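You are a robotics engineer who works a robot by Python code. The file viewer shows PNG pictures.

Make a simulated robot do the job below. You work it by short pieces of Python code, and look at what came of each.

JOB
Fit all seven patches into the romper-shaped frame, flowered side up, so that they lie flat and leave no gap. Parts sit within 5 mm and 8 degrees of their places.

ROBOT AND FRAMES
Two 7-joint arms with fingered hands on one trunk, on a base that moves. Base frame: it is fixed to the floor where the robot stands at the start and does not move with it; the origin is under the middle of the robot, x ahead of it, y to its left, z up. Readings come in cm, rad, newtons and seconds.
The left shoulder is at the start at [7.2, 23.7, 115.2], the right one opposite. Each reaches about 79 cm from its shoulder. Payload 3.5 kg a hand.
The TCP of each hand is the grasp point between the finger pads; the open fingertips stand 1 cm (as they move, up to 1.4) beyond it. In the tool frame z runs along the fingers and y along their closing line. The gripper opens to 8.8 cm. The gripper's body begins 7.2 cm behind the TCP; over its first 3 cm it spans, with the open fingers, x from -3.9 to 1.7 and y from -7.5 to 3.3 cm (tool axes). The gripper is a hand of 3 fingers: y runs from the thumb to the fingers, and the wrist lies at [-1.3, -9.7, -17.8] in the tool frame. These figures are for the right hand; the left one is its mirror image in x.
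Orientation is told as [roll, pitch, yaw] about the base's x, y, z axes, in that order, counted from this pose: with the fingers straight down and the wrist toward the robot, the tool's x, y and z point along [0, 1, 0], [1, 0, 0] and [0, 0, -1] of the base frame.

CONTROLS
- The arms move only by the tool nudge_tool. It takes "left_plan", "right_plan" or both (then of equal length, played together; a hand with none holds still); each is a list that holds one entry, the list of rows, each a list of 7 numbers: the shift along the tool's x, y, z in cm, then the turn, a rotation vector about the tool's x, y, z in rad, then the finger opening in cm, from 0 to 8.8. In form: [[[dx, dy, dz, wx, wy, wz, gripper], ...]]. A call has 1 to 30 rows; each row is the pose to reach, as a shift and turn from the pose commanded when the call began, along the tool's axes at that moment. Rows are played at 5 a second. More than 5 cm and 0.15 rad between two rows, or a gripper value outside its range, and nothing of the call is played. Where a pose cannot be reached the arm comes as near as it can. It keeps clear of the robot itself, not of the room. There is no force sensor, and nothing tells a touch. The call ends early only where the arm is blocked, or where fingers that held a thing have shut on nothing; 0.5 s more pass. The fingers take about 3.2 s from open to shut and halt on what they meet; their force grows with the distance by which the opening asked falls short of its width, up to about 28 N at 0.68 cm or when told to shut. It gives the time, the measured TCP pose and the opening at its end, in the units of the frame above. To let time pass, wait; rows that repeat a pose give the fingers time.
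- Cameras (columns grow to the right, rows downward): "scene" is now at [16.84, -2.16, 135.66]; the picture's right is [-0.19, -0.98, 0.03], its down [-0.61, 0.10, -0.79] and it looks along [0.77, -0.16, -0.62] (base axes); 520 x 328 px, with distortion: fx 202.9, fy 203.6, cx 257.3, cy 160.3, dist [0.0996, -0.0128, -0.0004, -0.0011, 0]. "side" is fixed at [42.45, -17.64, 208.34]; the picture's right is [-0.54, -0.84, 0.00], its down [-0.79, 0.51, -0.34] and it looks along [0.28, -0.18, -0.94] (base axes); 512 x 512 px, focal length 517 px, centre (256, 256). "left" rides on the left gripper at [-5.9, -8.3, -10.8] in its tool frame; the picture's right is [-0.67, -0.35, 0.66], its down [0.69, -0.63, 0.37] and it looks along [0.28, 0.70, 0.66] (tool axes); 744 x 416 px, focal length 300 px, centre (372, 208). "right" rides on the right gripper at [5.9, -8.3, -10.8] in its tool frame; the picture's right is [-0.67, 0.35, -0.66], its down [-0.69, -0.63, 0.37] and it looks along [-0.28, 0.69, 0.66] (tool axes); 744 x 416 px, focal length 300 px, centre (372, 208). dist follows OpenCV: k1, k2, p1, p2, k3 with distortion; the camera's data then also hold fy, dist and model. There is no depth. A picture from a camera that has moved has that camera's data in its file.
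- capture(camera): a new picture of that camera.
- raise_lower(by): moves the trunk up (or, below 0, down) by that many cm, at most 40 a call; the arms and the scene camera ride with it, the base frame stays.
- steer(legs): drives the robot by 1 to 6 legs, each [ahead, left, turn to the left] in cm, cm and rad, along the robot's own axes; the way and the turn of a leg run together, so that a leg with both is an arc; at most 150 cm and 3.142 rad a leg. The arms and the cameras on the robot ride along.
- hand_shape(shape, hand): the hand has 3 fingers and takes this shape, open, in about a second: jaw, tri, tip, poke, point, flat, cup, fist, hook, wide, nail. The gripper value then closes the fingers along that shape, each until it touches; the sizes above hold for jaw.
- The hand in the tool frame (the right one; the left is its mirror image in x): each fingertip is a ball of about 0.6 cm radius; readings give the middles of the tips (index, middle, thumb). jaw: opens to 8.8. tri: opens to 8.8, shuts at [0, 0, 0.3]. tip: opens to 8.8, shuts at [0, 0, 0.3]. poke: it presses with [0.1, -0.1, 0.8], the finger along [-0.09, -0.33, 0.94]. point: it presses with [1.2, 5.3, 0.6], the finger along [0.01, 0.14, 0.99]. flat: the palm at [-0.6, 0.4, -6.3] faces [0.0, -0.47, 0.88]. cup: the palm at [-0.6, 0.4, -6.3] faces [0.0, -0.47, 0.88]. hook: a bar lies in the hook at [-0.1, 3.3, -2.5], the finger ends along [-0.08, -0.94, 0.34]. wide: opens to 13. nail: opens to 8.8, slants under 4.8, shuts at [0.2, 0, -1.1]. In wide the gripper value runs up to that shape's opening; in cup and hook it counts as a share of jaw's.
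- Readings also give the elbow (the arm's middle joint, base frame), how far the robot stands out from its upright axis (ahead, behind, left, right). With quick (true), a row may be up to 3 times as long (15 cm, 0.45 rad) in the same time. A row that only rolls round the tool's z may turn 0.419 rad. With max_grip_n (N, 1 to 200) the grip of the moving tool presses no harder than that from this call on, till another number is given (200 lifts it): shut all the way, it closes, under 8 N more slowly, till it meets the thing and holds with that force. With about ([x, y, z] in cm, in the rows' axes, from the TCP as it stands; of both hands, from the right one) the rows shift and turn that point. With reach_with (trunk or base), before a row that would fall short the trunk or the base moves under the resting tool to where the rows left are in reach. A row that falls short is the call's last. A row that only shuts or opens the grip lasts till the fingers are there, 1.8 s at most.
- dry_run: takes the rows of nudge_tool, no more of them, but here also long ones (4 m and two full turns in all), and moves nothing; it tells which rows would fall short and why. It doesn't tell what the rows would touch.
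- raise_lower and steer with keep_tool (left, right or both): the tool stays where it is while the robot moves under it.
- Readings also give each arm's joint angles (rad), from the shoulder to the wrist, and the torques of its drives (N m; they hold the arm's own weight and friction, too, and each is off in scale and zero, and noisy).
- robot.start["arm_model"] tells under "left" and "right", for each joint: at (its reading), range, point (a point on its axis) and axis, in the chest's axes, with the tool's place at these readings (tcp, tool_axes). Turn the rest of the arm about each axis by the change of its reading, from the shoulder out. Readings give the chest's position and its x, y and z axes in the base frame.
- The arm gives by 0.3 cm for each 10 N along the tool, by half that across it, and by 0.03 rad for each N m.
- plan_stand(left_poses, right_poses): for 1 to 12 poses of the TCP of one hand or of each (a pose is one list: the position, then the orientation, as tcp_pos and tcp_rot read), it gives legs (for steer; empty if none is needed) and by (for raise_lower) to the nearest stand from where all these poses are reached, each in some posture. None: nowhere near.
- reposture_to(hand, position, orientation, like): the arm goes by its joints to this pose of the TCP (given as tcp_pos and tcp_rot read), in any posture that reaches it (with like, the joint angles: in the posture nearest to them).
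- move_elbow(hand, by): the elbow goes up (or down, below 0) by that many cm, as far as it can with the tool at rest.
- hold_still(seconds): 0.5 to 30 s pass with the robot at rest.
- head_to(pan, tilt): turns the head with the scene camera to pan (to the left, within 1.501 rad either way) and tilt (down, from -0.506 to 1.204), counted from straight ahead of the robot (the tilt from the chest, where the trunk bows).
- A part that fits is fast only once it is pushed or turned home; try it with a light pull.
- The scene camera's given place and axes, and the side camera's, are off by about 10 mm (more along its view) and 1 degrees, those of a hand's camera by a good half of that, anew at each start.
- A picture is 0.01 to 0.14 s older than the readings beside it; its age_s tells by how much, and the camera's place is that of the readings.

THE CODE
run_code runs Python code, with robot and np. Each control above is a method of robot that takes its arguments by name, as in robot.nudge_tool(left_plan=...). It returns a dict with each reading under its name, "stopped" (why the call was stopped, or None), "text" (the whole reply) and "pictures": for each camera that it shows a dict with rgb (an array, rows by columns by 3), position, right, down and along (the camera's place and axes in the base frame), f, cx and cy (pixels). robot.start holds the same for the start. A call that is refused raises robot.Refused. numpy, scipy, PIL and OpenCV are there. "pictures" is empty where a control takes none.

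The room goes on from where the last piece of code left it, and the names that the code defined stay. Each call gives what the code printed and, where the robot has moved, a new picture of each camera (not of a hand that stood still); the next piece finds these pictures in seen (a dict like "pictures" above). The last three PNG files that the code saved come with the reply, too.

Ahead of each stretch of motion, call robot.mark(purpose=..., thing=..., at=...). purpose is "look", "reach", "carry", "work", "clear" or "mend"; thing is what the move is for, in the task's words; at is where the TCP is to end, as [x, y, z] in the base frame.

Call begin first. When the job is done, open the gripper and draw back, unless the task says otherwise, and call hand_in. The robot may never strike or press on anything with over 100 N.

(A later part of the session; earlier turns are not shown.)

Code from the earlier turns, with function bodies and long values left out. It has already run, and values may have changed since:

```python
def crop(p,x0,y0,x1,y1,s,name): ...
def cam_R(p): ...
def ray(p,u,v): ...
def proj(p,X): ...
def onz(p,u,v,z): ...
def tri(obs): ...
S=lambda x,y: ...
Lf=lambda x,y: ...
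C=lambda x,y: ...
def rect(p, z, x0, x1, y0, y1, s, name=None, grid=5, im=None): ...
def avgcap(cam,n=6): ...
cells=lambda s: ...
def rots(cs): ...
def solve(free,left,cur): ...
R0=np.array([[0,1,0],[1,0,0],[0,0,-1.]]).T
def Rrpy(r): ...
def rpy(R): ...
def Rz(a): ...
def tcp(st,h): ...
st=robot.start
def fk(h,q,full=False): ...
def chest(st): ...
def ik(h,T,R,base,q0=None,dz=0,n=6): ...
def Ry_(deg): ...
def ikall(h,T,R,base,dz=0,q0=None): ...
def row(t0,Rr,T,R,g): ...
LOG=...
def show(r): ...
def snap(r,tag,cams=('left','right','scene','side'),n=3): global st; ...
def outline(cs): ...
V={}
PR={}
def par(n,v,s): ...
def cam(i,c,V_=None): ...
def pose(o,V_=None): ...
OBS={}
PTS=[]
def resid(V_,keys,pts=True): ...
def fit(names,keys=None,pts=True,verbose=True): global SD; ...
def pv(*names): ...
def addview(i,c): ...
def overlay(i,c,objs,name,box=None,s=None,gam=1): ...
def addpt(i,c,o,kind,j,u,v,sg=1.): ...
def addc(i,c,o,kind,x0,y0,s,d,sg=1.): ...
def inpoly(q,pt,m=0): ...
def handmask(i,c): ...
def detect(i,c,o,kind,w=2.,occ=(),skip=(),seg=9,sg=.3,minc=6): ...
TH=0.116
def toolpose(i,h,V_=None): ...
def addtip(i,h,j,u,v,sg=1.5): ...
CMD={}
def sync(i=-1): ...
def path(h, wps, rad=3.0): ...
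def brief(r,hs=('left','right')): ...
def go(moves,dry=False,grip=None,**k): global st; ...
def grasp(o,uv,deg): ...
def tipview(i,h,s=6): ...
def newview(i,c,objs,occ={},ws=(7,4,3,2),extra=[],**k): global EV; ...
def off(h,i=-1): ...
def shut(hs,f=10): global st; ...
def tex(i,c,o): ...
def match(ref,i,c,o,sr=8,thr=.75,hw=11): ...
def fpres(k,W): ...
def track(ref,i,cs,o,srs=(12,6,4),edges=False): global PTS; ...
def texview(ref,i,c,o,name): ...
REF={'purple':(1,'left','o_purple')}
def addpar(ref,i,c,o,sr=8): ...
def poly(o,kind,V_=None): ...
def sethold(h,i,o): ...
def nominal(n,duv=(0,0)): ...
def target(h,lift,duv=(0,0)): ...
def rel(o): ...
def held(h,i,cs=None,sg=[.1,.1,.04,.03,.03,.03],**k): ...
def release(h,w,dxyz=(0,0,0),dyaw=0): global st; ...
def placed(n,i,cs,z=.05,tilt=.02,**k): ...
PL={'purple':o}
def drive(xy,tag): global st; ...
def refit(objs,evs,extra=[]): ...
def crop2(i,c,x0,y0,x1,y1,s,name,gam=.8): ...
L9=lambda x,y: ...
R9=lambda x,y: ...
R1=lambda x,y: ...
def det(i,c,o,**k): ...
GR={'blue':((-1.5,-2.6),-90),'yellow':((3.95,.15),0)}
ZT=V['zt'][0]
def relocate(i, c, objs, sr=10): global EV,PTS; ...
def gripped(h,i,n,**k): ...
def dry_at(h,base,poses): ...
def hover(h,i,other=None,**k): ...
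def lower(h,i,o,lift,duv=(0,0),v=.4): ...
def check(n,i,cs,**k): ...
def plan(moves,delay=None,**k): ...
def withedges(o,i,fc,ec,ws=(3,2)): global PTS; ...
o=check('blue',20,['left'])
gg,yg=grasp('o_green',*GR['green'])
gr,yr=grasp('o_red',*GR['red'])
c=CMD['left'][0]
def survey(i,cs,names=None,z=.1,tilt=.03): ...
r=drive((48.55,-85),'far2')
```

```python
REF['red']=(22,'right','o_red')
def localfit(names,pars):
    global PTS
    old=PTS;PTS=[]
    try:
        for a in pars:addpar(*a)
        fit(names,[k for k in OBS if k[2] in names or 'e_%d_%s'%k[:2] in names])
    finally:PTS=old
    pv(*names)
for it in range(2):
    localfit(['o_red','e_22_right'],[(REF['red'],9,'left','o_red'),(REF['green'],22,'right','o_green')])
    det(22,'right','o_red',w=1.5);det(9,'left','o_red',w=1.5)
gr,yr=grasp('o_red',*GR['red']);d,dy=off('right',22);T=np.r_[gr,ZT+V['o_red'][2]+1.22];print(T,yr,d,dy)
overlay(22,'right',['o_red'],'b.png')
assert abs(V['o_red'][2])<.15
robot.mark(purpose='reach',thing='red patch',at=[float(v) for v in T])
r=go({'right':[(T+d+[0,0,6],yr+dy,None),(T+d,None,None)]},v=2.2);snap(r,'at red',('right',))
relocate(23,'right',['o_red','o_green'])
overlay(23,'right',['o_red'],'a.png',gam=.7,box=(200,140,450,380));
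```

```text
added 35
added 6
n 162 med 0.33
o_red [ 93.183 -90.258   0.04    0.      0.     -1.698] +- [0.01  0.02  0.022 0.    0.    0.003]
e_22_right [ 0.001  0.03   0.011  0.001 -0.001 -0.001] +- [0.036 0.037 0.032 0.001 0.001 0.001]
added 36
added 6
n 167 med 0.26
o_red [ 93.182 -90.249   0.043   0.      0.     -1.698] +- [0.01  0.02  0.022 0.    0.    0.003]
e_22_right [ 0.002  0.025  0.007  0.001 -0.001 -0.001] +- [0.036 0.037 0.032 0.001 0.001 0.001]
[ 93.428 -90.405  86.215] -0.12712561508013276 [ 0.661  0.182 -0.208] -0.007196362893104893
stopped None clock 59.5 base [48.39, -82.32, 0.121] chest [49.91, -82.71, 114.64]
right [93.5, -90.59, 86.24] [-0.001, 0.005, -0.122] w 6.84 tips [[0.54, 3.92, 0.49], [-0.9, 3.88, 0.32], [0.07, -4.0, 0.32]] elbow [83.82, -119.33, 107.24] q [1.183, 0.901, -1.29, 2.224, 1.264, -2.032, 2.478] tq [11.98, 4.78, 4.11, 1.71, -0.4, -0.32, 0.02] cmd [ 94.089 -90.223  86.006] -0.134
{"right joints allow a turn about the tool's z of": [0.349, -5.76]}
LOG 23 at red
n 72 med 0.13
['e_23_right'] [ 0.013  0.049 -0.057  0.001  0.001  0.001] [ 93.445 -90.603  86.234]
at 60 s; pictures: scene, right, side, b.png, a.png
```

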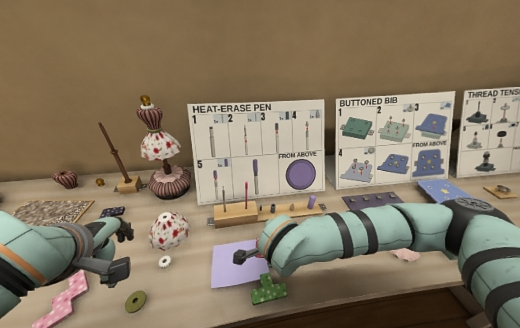

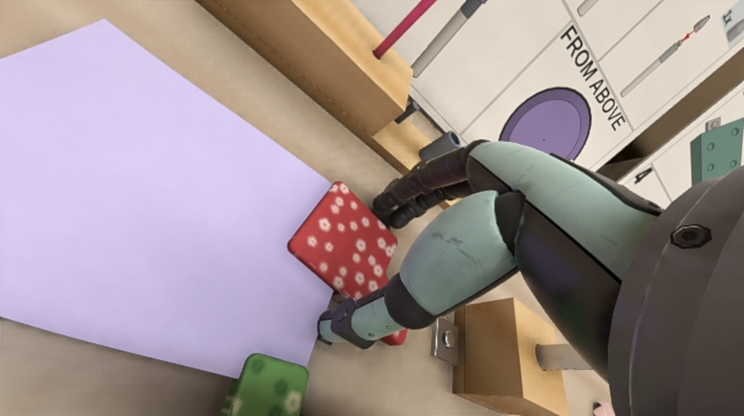

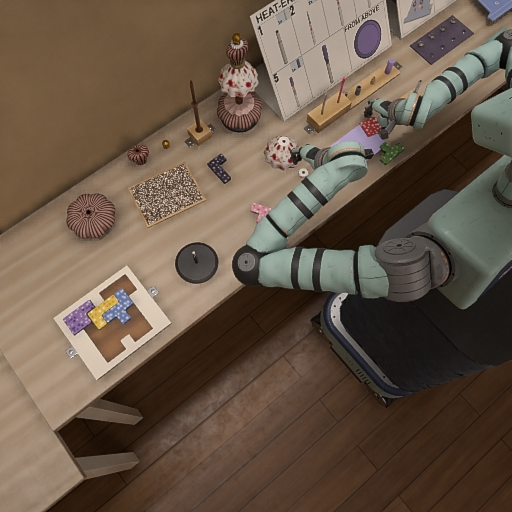

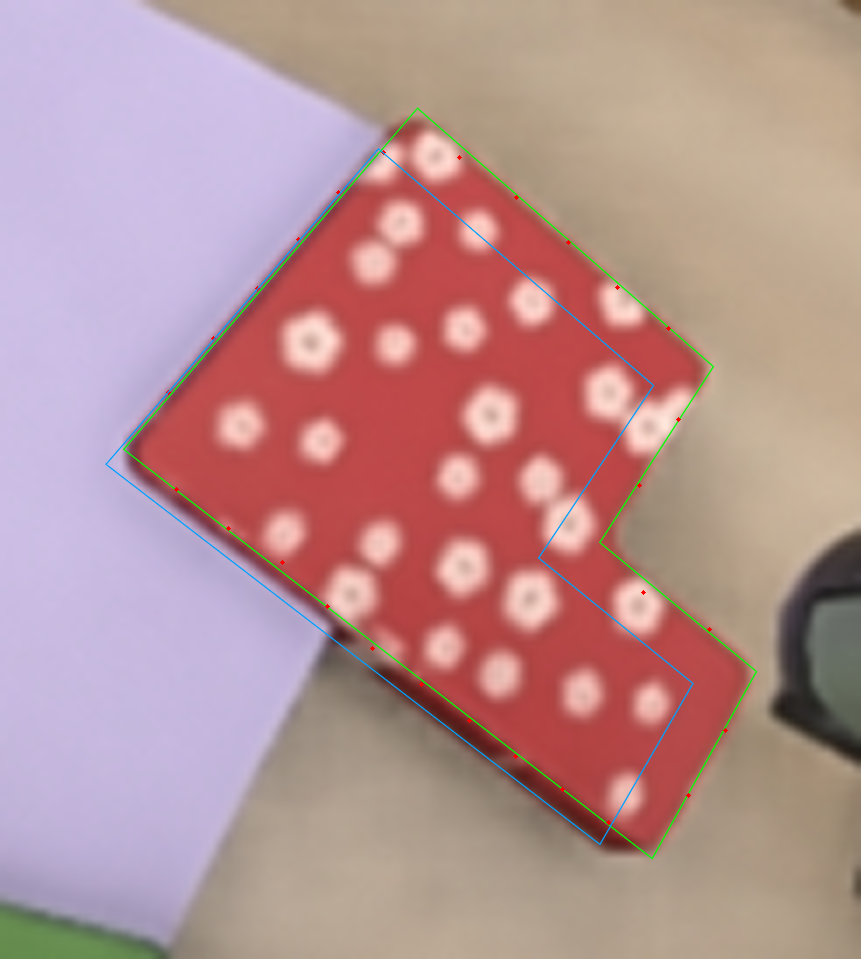

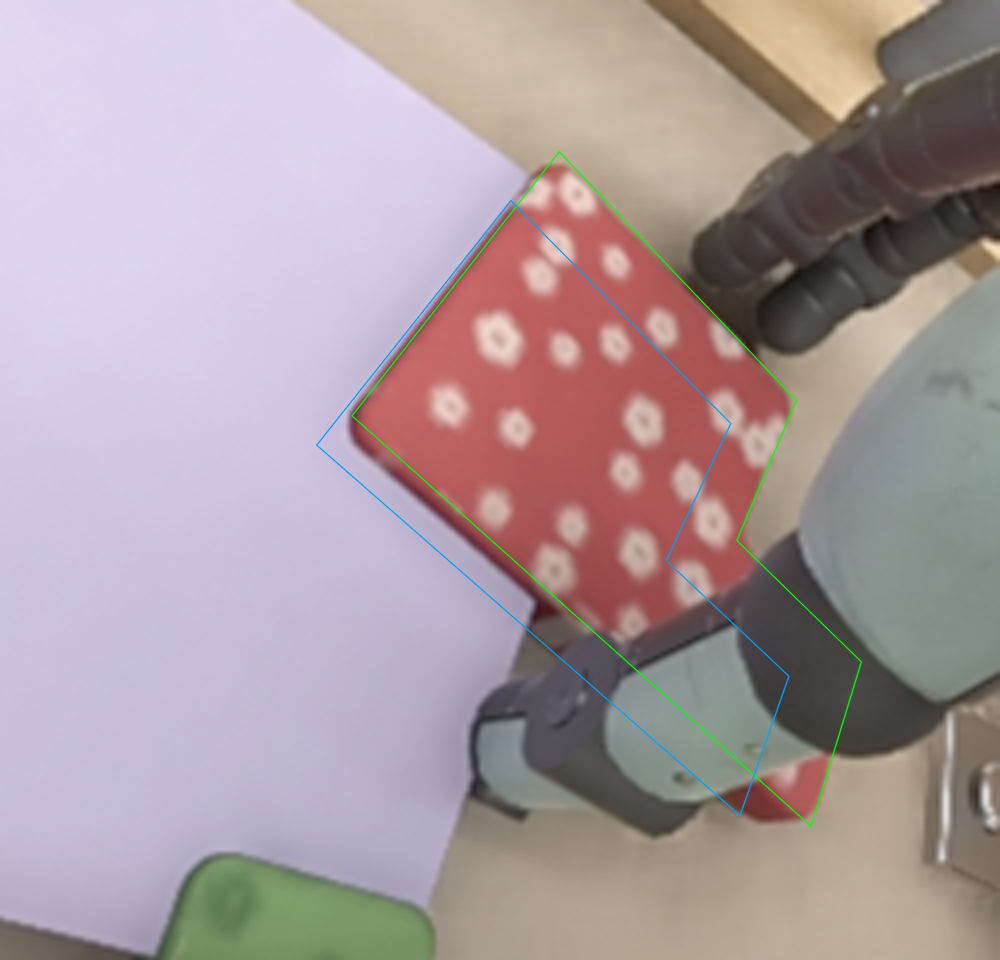

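```python
def grip_and_measure(h,n,f=10,others=()):
    r=shut([h],f);snap(r,'grip '+n,(h,));i=len(LOG)-1
    addview(i,h);e='e_%d_%s'%(i,h);V[e][:3]=0;V[e][:3]=toolpose(i-1,h)[0]-toolpose(i,h)[0];V[e][3:]=V['e_%d_%s'%(i-1,h)][3:];PR[e][0][:]=V[e];PR[e][1][:3]=.04
    if others:relocate(i,h,list(others))
    return gripped(h,i,n)
o=grip_and_measure('right','red',others=['o_green'])
overlay(24,'right',[o],'a.png',gam=.7,box=(200,140,450,380))
gg,yg=grasp('o_green',*GR['green']);addview(22,'left');dl,dyl=off('left',22);c=CMD['right'][0];print(dl,dyl)
mv={'right':[(c+[0,0,4],None,None),([90.5,-92,100],.15,None),([87,-108,101],TH+np.radians(70),None)],'left':[(np.r_[gg,95]+dl+[0,2,0],yg,None),(np.r_[gg,90.5]+dl,yg,None)]}
go(mv,dry=True,v=3,delay={'left':7})
```

```text
stopped None clock 61.2 base [48.39, -82.32, 0.121] chest [49.91, -82.71, 114.64]
right [93.5, -90.58, 86.24] [-0.001, 0.003, -0.122] w 4.54 tips [[0.48, 2.73, 0.31], [-0.98, 2.62, 0.3], [0.01, -3.06, 0.25]] elbow [83.82, -119.33, 107.24] q [1.183, 0.899, -1.29, 2.224, 1.264, -2.033, 2.48] tq [11.98, 4.47, 4.12, 1.84, -0.37, -0.31, 0.03] cmd [ 94.089 -90.223  86.006] -0.134
{"right joints allow a turn about the tool's z of": [0.349, -5.76]}
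LOG 24 grip red
n 8 med 0.38
['e_24_right'] [ 0.023  0.045 -0.067  0.001  0.     0.002] [ 93.481 -90.597  86.234]
o_red_24 [ 93.107 -90.226   0.056  -0.003  -0.     -1.725] +- [0.013 0.01  0.018 0.004 0.004 0.002] [(31, np.float64(0.12))]
was [ 93.182 -90.249   0.043   0.      0.     -1.698]
in hand [ 0.324 -0.415  0.028] [ 0.004 -0.003 -1.605]
[ 0.666  0.344 -0.006] 0.0030093508303054295
21 rows: every row is in reach
left fingertips at the last pose, as now bent (base frame): [[89.1, -89.3, 90.0], [88.8, -88.0, 90.0], [81.3, -90.1, 90.1]]
right fingertips at the last pose, as now bent (base frame): [[86.7, -105.7, 100.8], [88.0, -106.0, 100.8], [85.9, -111.4, 100.8]]
at 61 s; pictures: scene, right, side, a.png
```

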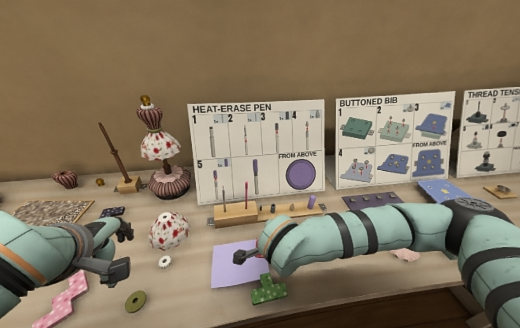

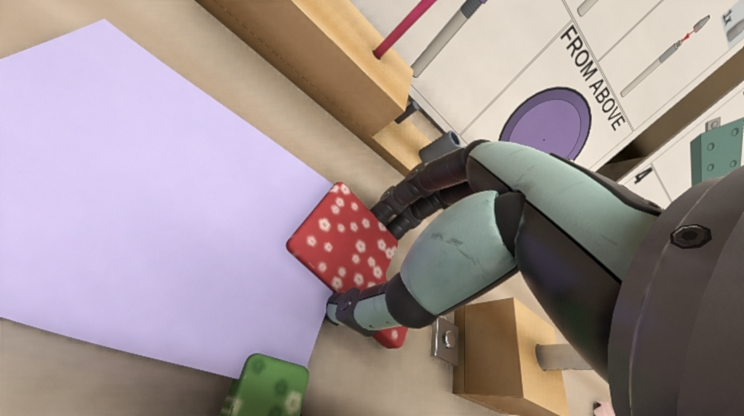

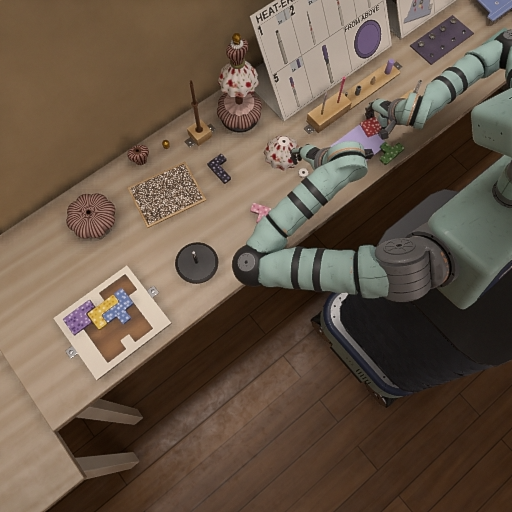

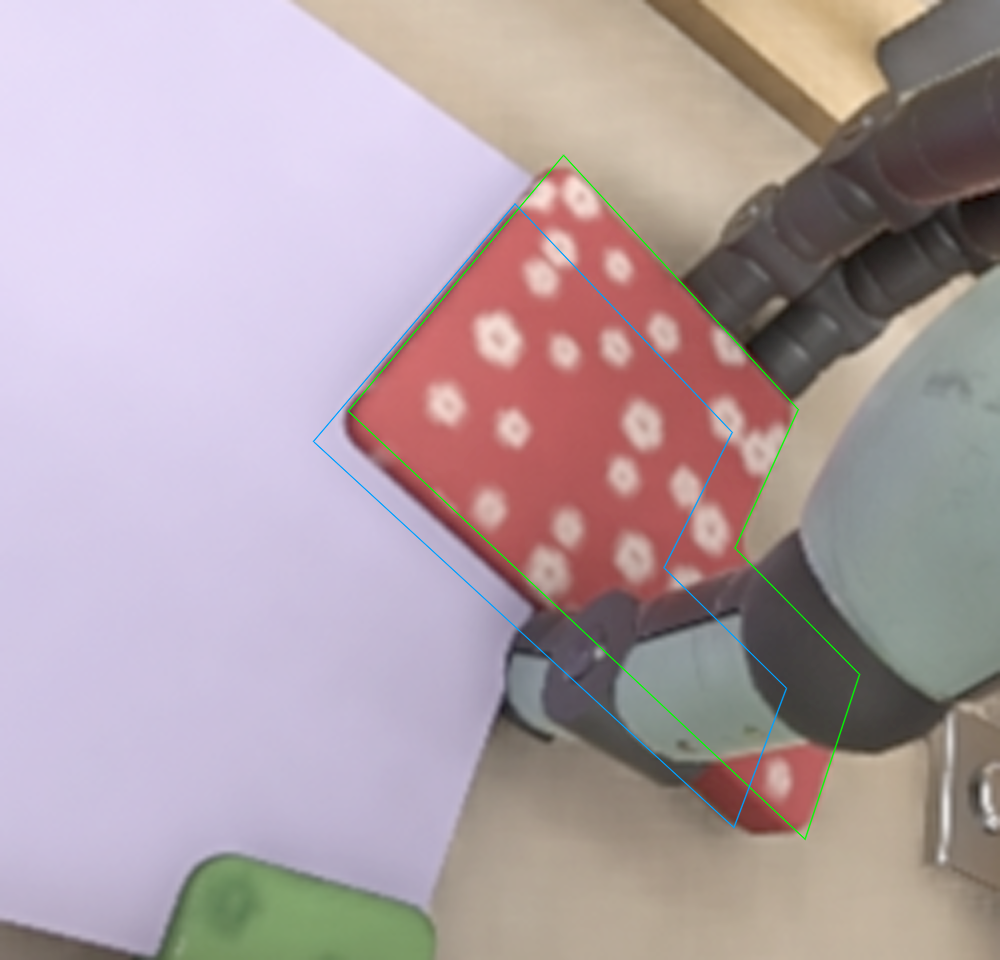

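```python
robot.mark(purpose='reach',thing='green patch',at=[float(gg[0]),float(gg[1]),86.2])
r=go(mv,v=3,delay={'left':7});snap(r,'pre green')
relocate(25,'left',['o_green'],sr=14);addview(25,'right');held('right',25)
overlay(25,'left',['o_green'],'a.png',gam=.7);
```

```text
stopped None clock 66.7 base [48.39, -82.32, 0.121] chest [49.79, -82.78, 114.67]
right [86.43, -108.38, 101.09] [0.005, 0.002, 1.347] w 4.44 tips [[0.48, 2.73, 0.31], [-0.98, 2.62, 0.3], [-0.01, -3.1, 0.24]] elbow [68.24, -129.71, 99.22] q [0.347, 0.986, 0.37, 2.225, 2.532, -2.239, 0.374] tq [6.67, 9.53, 3.17, 1.47, 0.23, 0.18, -0.01] cmd [  87. -108.  101.] 1.338
left [85.28, -89.51, 90.23] [0.003, -0.006, 0.164] w 6.69 tips [[-0.5, 3.98, 0.49], [0.92, 3.91, 0.34], [-0.02, -3.95, 0.16]] elbow [82.57, -62.28, 111.28] q [1.609, 0.168, -1.429, 1.892, 1.642, -2.276, 2.875] tq [13.33, 1.46, 5.56, -0.98, -0.31, -0.4, 0.18] cmd [ 85.768 -88.94   90.494] 0.165
{"left joints allow a turn about the tool's z of": [3.665, 0.0], "right joints allow a turn about the tool's z of": [0.873, -0.698]}
LOG 25 pre green
n 34 med 0.12
['e_25_left'] [ 0.037 -0.11   0.046 -0.001 -0.001 -0.   ] [ 85.293 -89.584  90.335]
h_red_25 off place (u,v,z) [  -4.889 -100.623   14.48 ] deg [  0.114   0.126 -21.373] bottom z over floor [14.48 14.47 14.47 14.48 14.48 14.49]
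h_red_25 [  86.02  -108.818  101.135   -0.004   -0.001   -0.246] +- [0.014 0.015 0.022 0.004 0.004 0.002] [(30, np.float64(0.2))]
h_red_25 off place (u,v,z) [  -4.878 -100.611   14.473] deg [ -0.182  -0.101 -20.654] bottom z over floor [14.47 14.49 14.48 14.48 14.47 14.46]
at 67 s; pictures: scene, right, left, side, a.png
```

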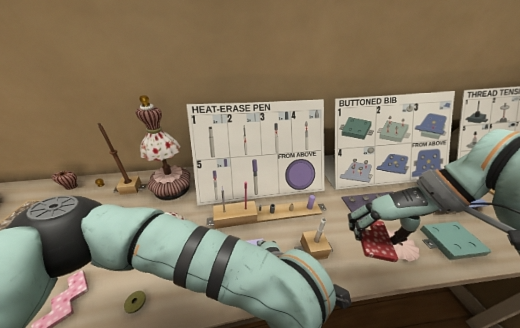

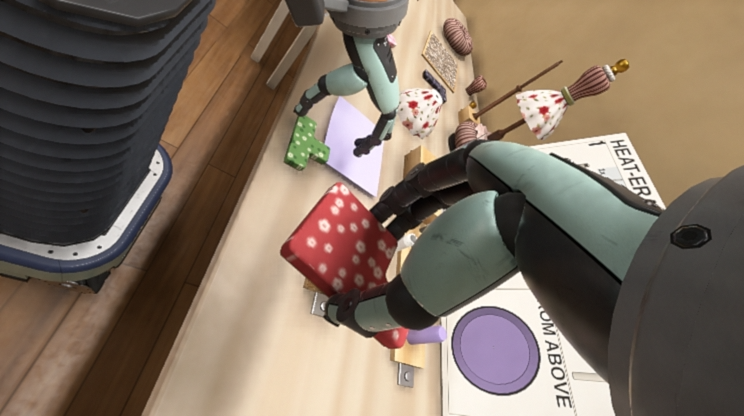

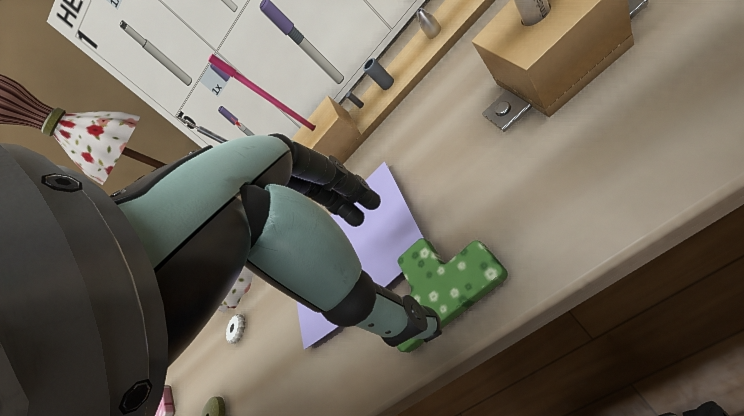

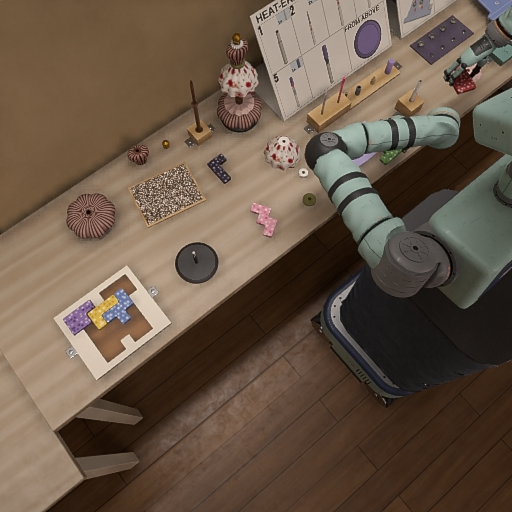

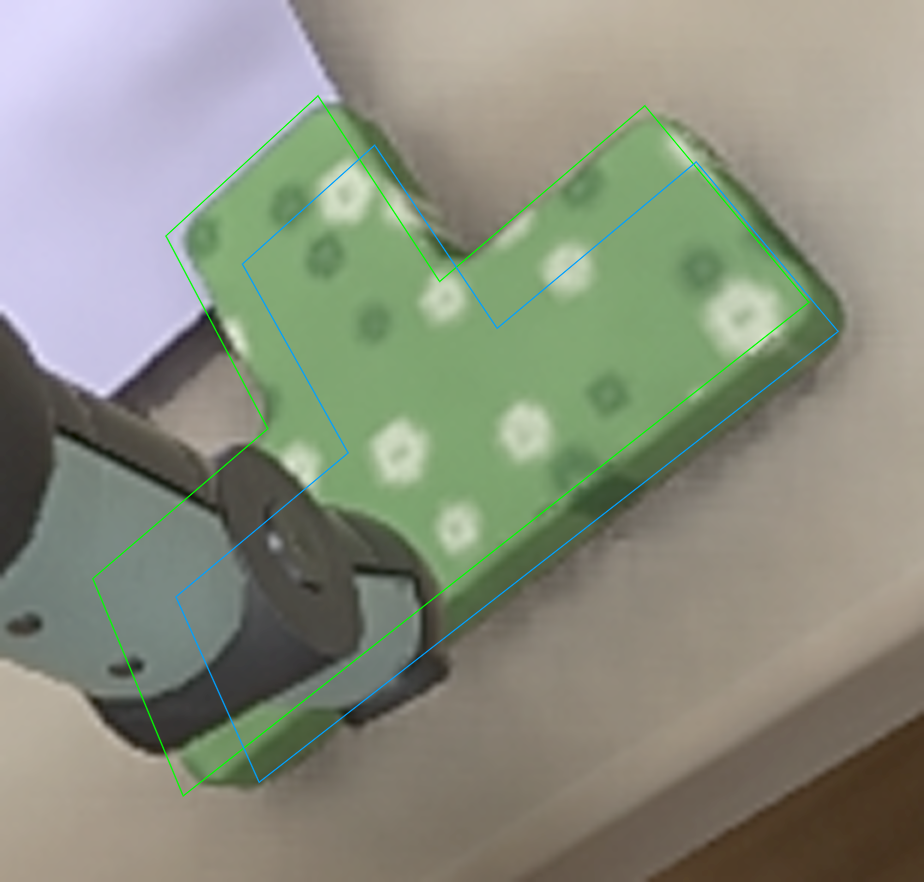

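```python
for it in range(3):
    det(25,'left','o_green',w=2.5 if it==0 else 1.5);
    for (i,c) in[(9,'left'),(10,'left'),(9,'right'),(10,'right'),(22,'right')]:det(i,c,'o_green',w=1.5,sg=.5)
    localfit(['o_green','e_25_left','e_22_right','e_9_right','e_10_right'],[(REF['green'],25,'left','o_green'),(REF['green'],10,'left','o_green'),(REF['green'],9,'right','o_green'),(REF['green'],22,'right','o_green')]) if False else localfit(['o_green','e_25_left'],[(REF['green'],25,'left','o_green'),(REF['green'],10,'left','o_green'),(REF['green'],9,'right','o_green')])
overlay(25,'left',['o_green'],'b.png',gam=.7);overlay(9,'left',['o_green'],'c.png')
gg,yg=grasp('o_green',*GR['green']);d,dy=off('left',25);T=np.r_[gg,ZT+V['o_green'][2]+1.22];print(T,yg,d,dy)
assert abs(V['o_green'][2])<.15
r=go({'left':[(T+d+[0,0,2.2],yg+dy,None),(T+d,None,None)]},v=1.2,rad=1);snap(r,'at green',('left',))
relocate(26,'left',['o_green'])
overlay(26,'left',['o_green'],'a.png',gam=.7,box=(290,150,520,390));
```

```text
added 17
added 28
added 23
n 260 med 0.46
o_green [ 84.404 -89.237   0.045   0.      0.      1.729] +- [0.006 0.011 0.006 0.    0.    0.003]
e_25_left [ 0.045 -0.111  0.043 -0.    -0.001 -0.001] +- [0.027 0.03  0.038 0.002 0.002 0.001]
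added 17
added 26
added 23
n 260 med 0.46
o_green [ 84.402 -89.253   0.048   0.      0.      1.731] +- [0.006 0.01  0.006 0.    0.    0.003]
e_25_left [ 0.059 -0.097  0.015  0.    -0.001 -0.001] +- [0.027 0.029 0.037 0.002 0.002 0.001]
added 18
added 26
added 24
n 265 med 0.44
o_green [ 84.403 -89.255   0.05    0.      0.      1.73 ] +- [0.006 0.01  0.006 0.    0.    0.003]
e_25_left [ 0.063 -0.096  0.014  0.    -0.001 -0.001] +- [0.027 0.029 0.037 0.002 0.002 0.001]
[ 85.08  -89.348  86.221] 0.15891726674189122 [0.449 0.618 0.183] 0.0015624000386576797
stopped None clock 68.2 base [48.39, -82.32, 0.121] chest [49.78, -82.79, 114.67]
left [84.98, -89.13, 86.4] [0.006, -0.005, 0.157] w 6.69 tips [[-0.5, 3.98, 0.49], [0.92, 3.91, 0.34], [-0.02, -3.95, 0.16]] elbow [81.76, -61.94, 108.48] q [1.522, 0.148, -1.496, 1.866, 1.506, -2.217, 2.834] tq [12.87, 1.41, 5.51, -0.24, -0.29, -0.31, 0.1] cmd [ 85.529 -88.73   86.404] 0.16
{"left joints allow a turn about the tool's z of": [5.934, 0.0]}
LOG 26 at green
n 38 med 0.21
['e_26_left'] [ 0.031 -0.19  -0.006 -0.001 -0.    -0.   ] [ 84.993 -89.313  86.389]
at 68 s; pictures: scene, left, side, b.png, c.png, a.png
```

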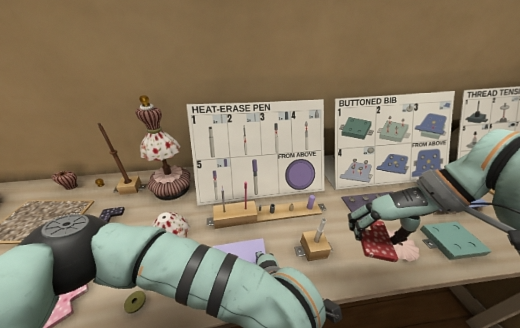

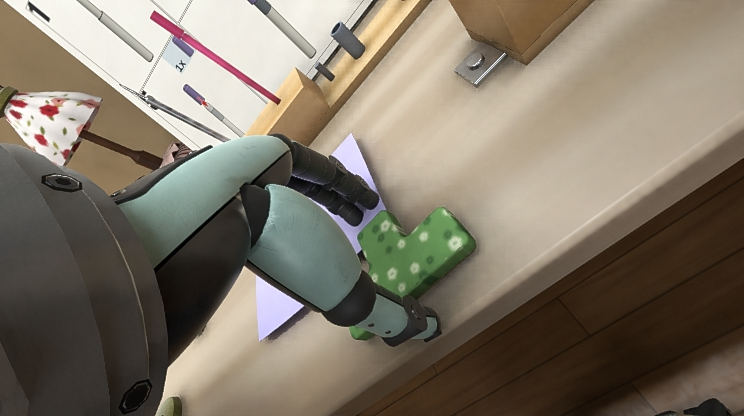

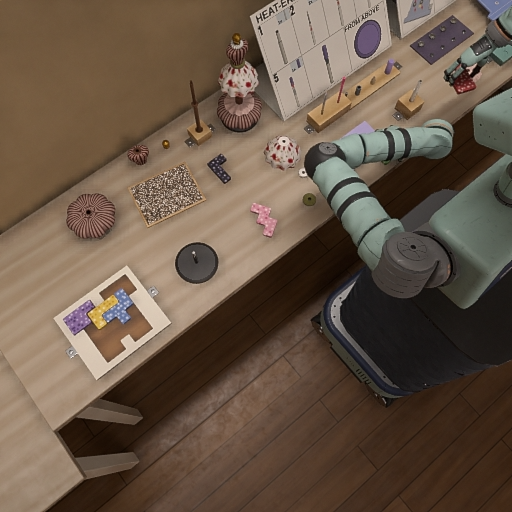

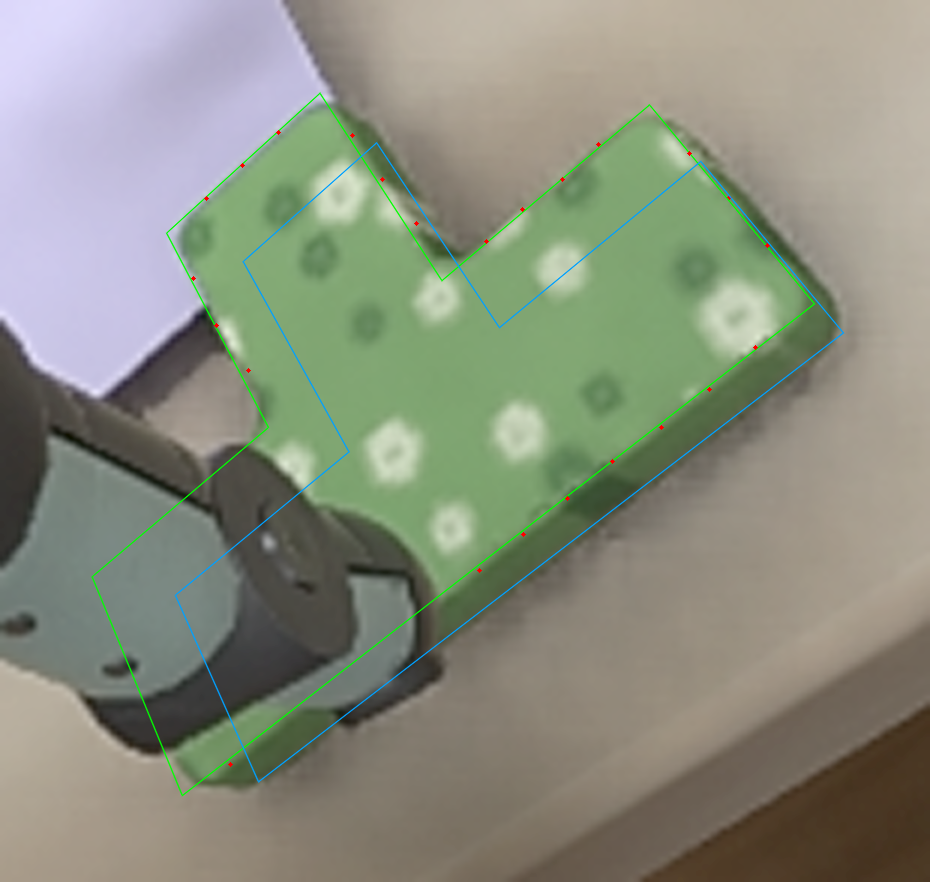

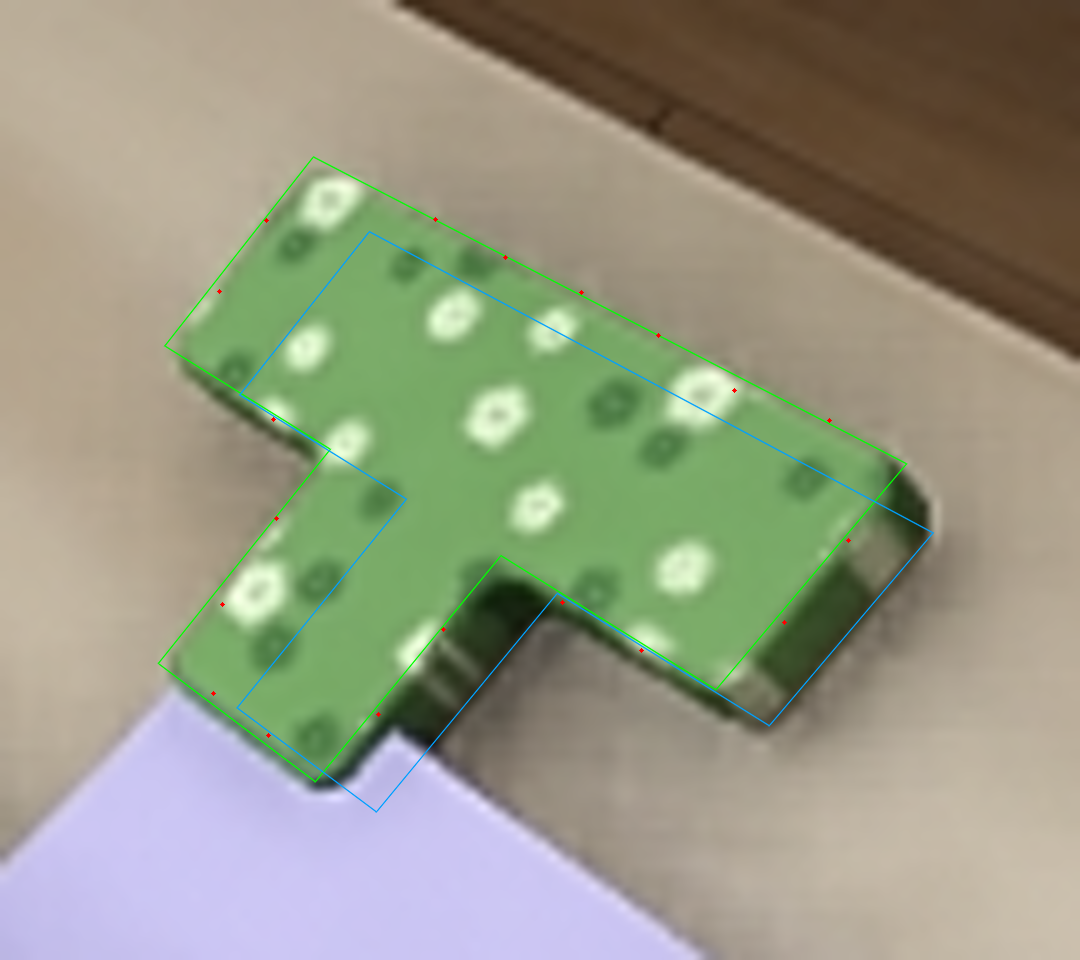

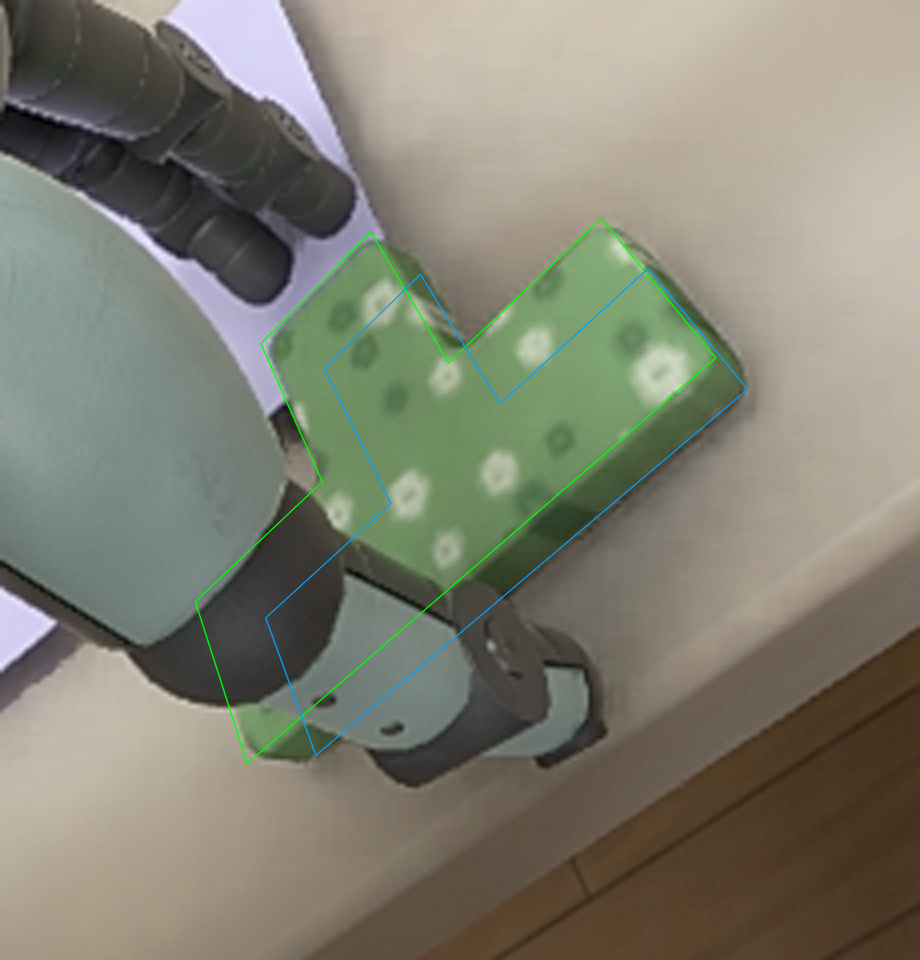

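```python
def shut_at(h,dw,f=10):
    global st
    d=[float(x) for x in (Rz(CMD[h][1])@R0).T@np.array(dw,float)]
    r=robot.nudge_tool(**{h+'_plan':[[[*d,0,0,0,float(CMD[h][2])],[*d,0,0,0,0]]]},max_grip_n=f);CMD[h]=[CMD[h][0]+dw,CMD[h][1],0];st=r;brief(r,[h]);return r
def grip2(h,n,dw,f=10,others=()):
    r=shut_at(h,dw,f);snap(r,'grip '+n,(h,));i=len(LOG)-1
    addview(i,h);e='e_%d_%s'%(i,h);V[e][:]=V['e_%d_%s'%(i-1,h)];PR[e][0][:]=V[e];PR[e][1][:3]=.05;print(toolpose(i,h)[0])
    if others:relocate(i,h,list(others))
    return gripped(h,i,n)
o=grip2('left','green',[.05,0,-.17])
overlay(27,'left',[o],'a.png',gam=.7,box=(290,150,520,390))
c=CMD['left'][0]
mv={'left':[(c+[0,0,4],None,None),([89.5,-63,97.5],TH-np.pi/2,None)]};go(mv,dry=True,v=2.8,rad=2.5)
```

```text
stopped None clock 70.5 base [48.39, -82.32, 0.121] chest [49.78, -82.79, 114.67]
left [85.13, -89.31, 86.21] [0.006, -0.005, 0.157] w 4.53 tips [[-0.49, 2.83, 0.28], [0.88, 2.92, 0.35], [-0.07, -3.02, 0.21]] elbow [81.93, -61.84, 108.34] q [1.518, 0.148, -1.497, 1.864, 1.501, -2.213, 2.831] tq [12.7, 0.93, 5.38, -0.77, -0.33, -0.35, 0.19] cmd [ 85.579 -88.73   86.234] 0.16
{"left joints allow a turn about the tool's z of": [5.934, 0.0]}
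LOG 27 grip green
[ 85.123 -89.453  86.224]
o_green_27 [ 84.447 -89.397   0.075   0.003  -0.021   1.738] +- [0.021 0.015 0.027 0.008 0.007 0.003] [(14, np.float64(0.22))]
was [ 84.403 -89.255   0.05    0.      0.      1.73 ]
in hand [ 0.161 -0.659 -0.005] [-0.016  0.005  1.581]
17 rows: every row is in reach
left fingertips at the last pose, as now bent (base frame): [[88.8, -66.4, 97.2], [90.2, -66.3, 97.2], [88.6, -60.6, 97.3]]
at 70 s; pictures: scene, left, side, a.png
```

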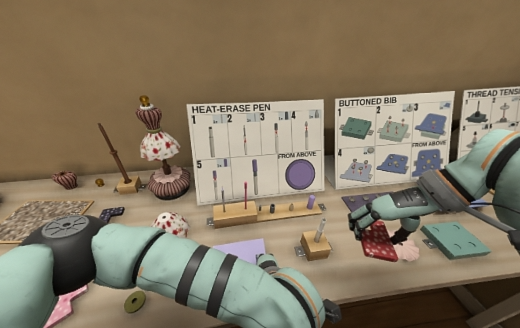

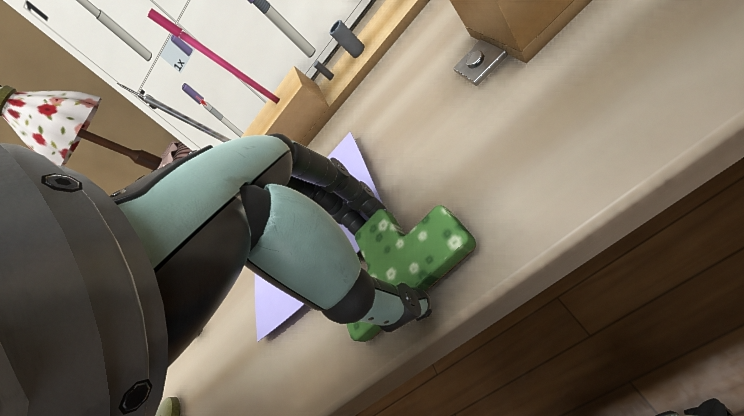

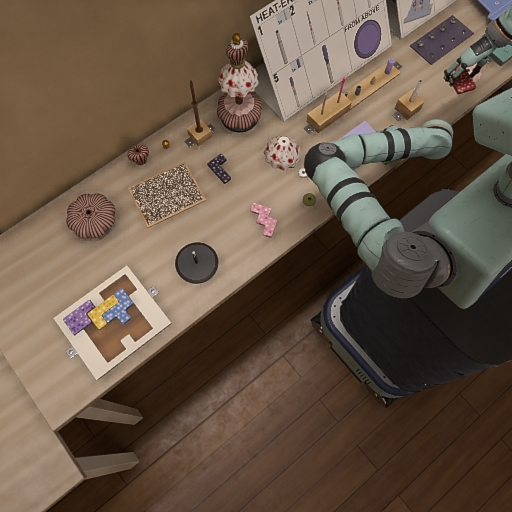

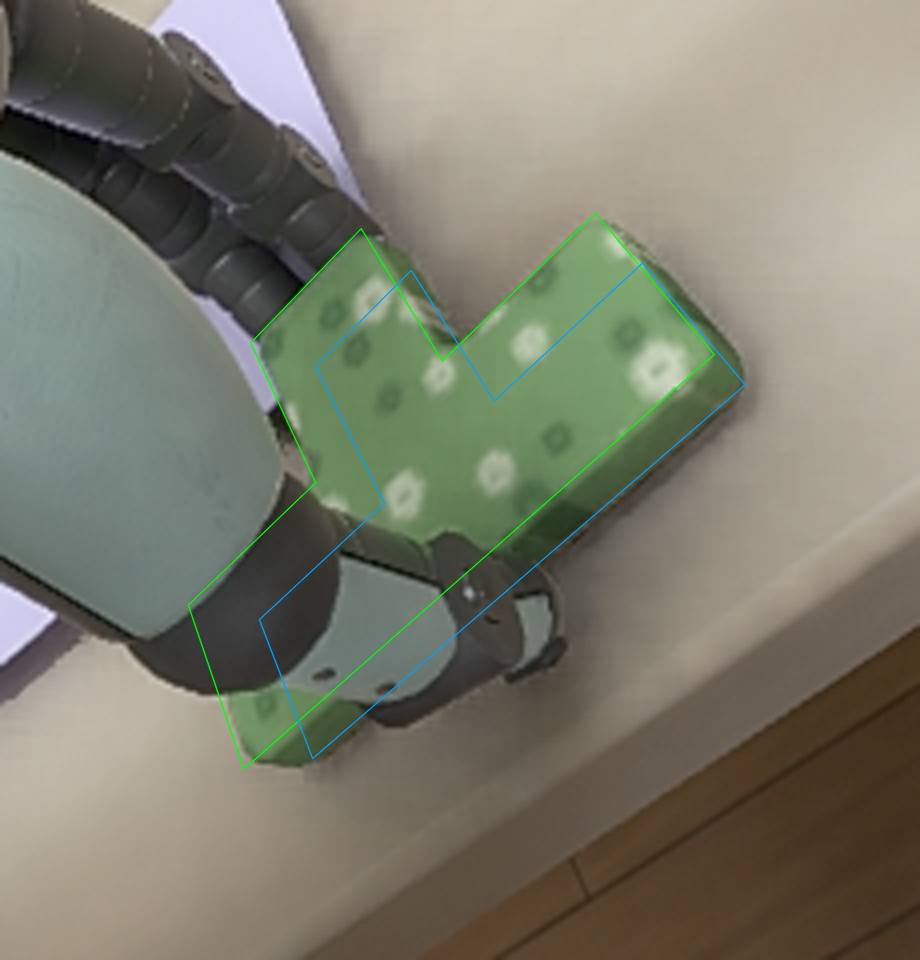

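```python
robot.mark(purpose='carry',thing='green and red patches',at=[float(v) for v in target('left',.3)[0]])
r=go({'left':[(c+[0,0,4],None,None),([88.9,-60.5,97.5],TH-np.pi/2,None)]},v=2.8,rad=2.5);snap(r,'lift green',('left',))
addview(28,'left');o=held('left',28)
assert r['left_width']>4 and r['left_elbow'][2]>94 and abs(V[o][3])+abs(V[o][4])<.1
r=drive((41.1,-20),'frame3')
addview(29,'right');hr=held('right',29);sethold('right',29,hr)
o=hover('left',29);sethold('left',29,o)
```

```text
stopped None clock 75.1 base [48.39, -82.32, 0.121] chest [49.78, -82.67, 114.78]
left [88.4, -61.02, 97.51] [0.003, 0.001, -1.453] w 4.47 tips [[-0.49, 2.83, 0.28], [0.88, 2.92, 0.35], [-0.07, -3.02, 0.21]] elbow [67.22, -32.06, 113.11] q [1.11, 1.271, -0.845, 2.009, 2.3, -1.337, -0.309] tq [12.06, 5.58, 5.75, -1.68, 0.33, 0.21, 0.18] cmd [ 88.9 -60.5  97.5] -1.455
{"left joints allow a turn about the tool's z of": [0.873, -2.094]}
LOG 28 lift green
h_green_28 off place (u,v,z) [  0.033 -61.464  10.868] deg [-0.856  0.118  0.771] bottom z over floor [10.88 10.88 10.92 10.91 10.87 10.87 10.84 10.85]
h_green_28 [ 88.55  -60.351  97.522  -0.017   0.008   0.13 ] +- [0.015 0.022 0.03  0.006 0.007 0.003] [(16, np.float64(0.19))]
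h_green_28 off place (u,v,z) [  0.073 -61.472  10.859] deg [-0.929  0.597  0.835] bottom z over floor [10.9  10.88 10.92 10.9  10.86 10.83 10.79 10.87]
leg [ 0.286 62.744]
stopped None clock 78.7 base [41.54, -22.25, 0.117] chest [42.75, -21.81, 114.77]
left [81.22, -0.16, 97.46] [0.003, 0.003, -1.453] w 4.54 tips [[-0.59, 2.84, 0.31], [0.85, 2.87, 0.19], [0.1, -3.14, 0.27]] elbow [60.14, 29.11, 113.13] q [1.11, 1.271, -0.843, 2.009, 2.3, -1.337, -0.309] tq [11.82, 5.62, 5.75, -1.46, 0.25, 0.19, 0.24] cmd [82.137 -0.592 97.5  ] -1.459
right [79.49, -47.49, 101.27] [0.005, 0.002, 1.347] w 4.44 tips [[0.48, 2.73, 0.31], [-0.98, 2.62, 0.3], [-0.01, -3.1, 0.24]] elbow [60.84, -69.01, 99.33] q [0.346, 0.988, 0.374, 2.224, 2.534, -2.239, 0.372] tq [7.42, 9.44, 2.88, 1.28, 0.19, 0.21, 0.0] cmd [ 80.047 -48.084 101.   ] 1.334
LOG 29 frame3
h_red_29 off place (u,v,z) [ -4.799 -39.303  14.525] deg [  0.114   0.126 -21.373] bottom z over floor [14.53 14.51 14.52 14.52 14.53 14.54]
h_red_29 [ 79.097 -47.862 101.204   0.001  -0.003  -0.246] +- [0.013 0.015 0.022 0.004 0.004 0.002] [(30, np.float64(0.16))]
h_red_29 off place (u,v,z) [ -4.763 -39.264  14.542] deg [  0.103  -0.18  -20.685] bottom z over floor [14.53 14.55 14.56 14.55 14.55 14.54]
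in hand [ 0.303 -0.366  0.01 ] [ 0.004 -0.008 -1.593]
n 123 med 0.12
['e_29_left'] [ 0.048  0.07   0.045 -0.    -0.    -0.001]
h_green_29 off place (u,v,z) [-0.053 -0.081 10.913] deg [-0.745  0.107  0.718] bottom z over floor [10.92 10.92 10.95 10.95 10.92 10.91 10.88 10.9 ]
h_green_29 [81.449  0.651 97.572 -0.03  -0.014  0.094] +- [0.015 0.022 0.03  0.007 0.008 0.003] [(16, np.float64(0.39))]
h_green_29 off place (u,v,z) [ 0.017 -0.057 10.91 ] deg [-1.799 -0.657 -1.211] bottom z over floor [10.88 10.91 10.99 11.02 10.94 10.97 10.9  10.82]
in hand [ 0.231 -0.683 -0.002] [-0.034 -0.008  1.548]
at 79 s; pictures: scene, right, left, side
```

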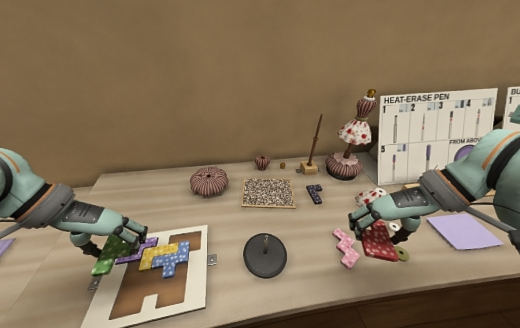

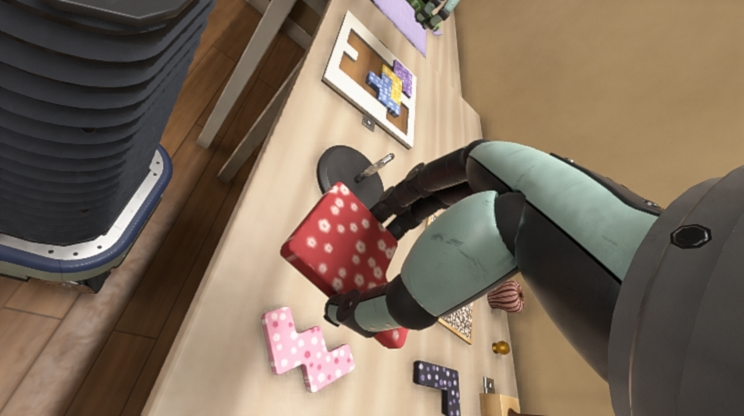

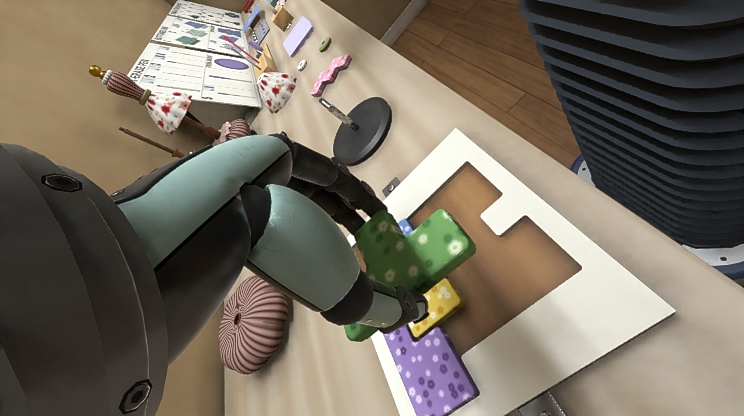

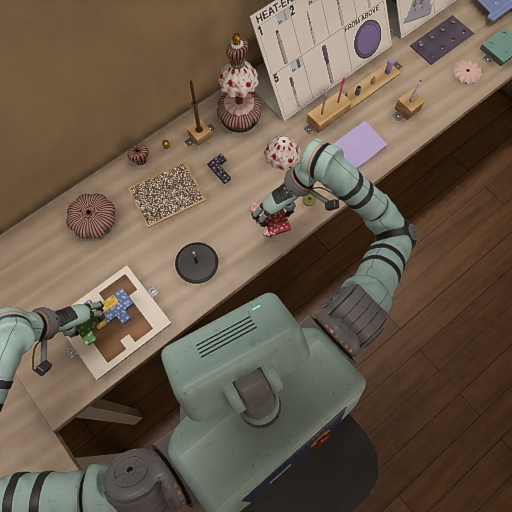

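```python
T,y=target('left',1.8,(-.05,0));d,dy=off('left',29)
robot.mark(purpose='carry',thing='green patch',at=[float(v) for v in target('left',.3)[0]])
r=go({'left':[(T+d,y+dy,None)]},v=2.4);snap(r,'hover green',('left','right'))
o=hover('left',30);survey(30,['left'],z=.01,tilt=.003) if False else None
overlay(30,'left',['frame',o]+list(PL.values()),'a.png',box=(270,100,610,416),s=3,gam=.7);
```

```text
stopped None clock 80.2 base [41.55, -22.27, 0.117] chest [42.68, -21.66, 114.78]
left [81.23, 0.2, 88.45] [0.003, 0.0, -1.435] w 4.52 tips [[-0.53, 2.81, 0.4], [1.0, 2.85, 0.23], [-0.02, -3.0, 0.14]] elbow [59.13, 28.52, 108.18] q [0.927, 1.185, -0.887, 1.967, 2.08, -1.201, -0.426] tq [12.17, 5.65, 5.09, -1.13, 0.22, 0.26, 0.18] cmd [82.079 -0.546 88.393] -1.438
{"left joints allow a turn about the tool's z of": [4.014, -2.094]}
LOG 30 hover green
n 130 med 0.08
['e_30_left'] [-0.006 -0.025  0.111 -0.001  0.001  0.001]
h_green_30 off place (u,v,z) [-0.029  0.266  1.852] deg [-2.001 -0.587 -0.061] bottom z over floor [1.83 1.86 1.95 1.97 1.88 1.9  1.83 1.76]
h_green_30 [81.301  0.929 88.523 -0.031 -0.026  0.148] +- [0.015 0.022 0.03  0.007 0.007 0.003] [(16, np.float64(0.3))]
h_green_30 off place (u,v,z) [-0.099  0.236  1.861] deg [-1.978 -1.204  1.904] bottom z over floor [1.8  1.85 1.94 1.99 1.9  1.95 1.88 1.73]
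at 80 s; pictures: scene, left, side, a.png
```

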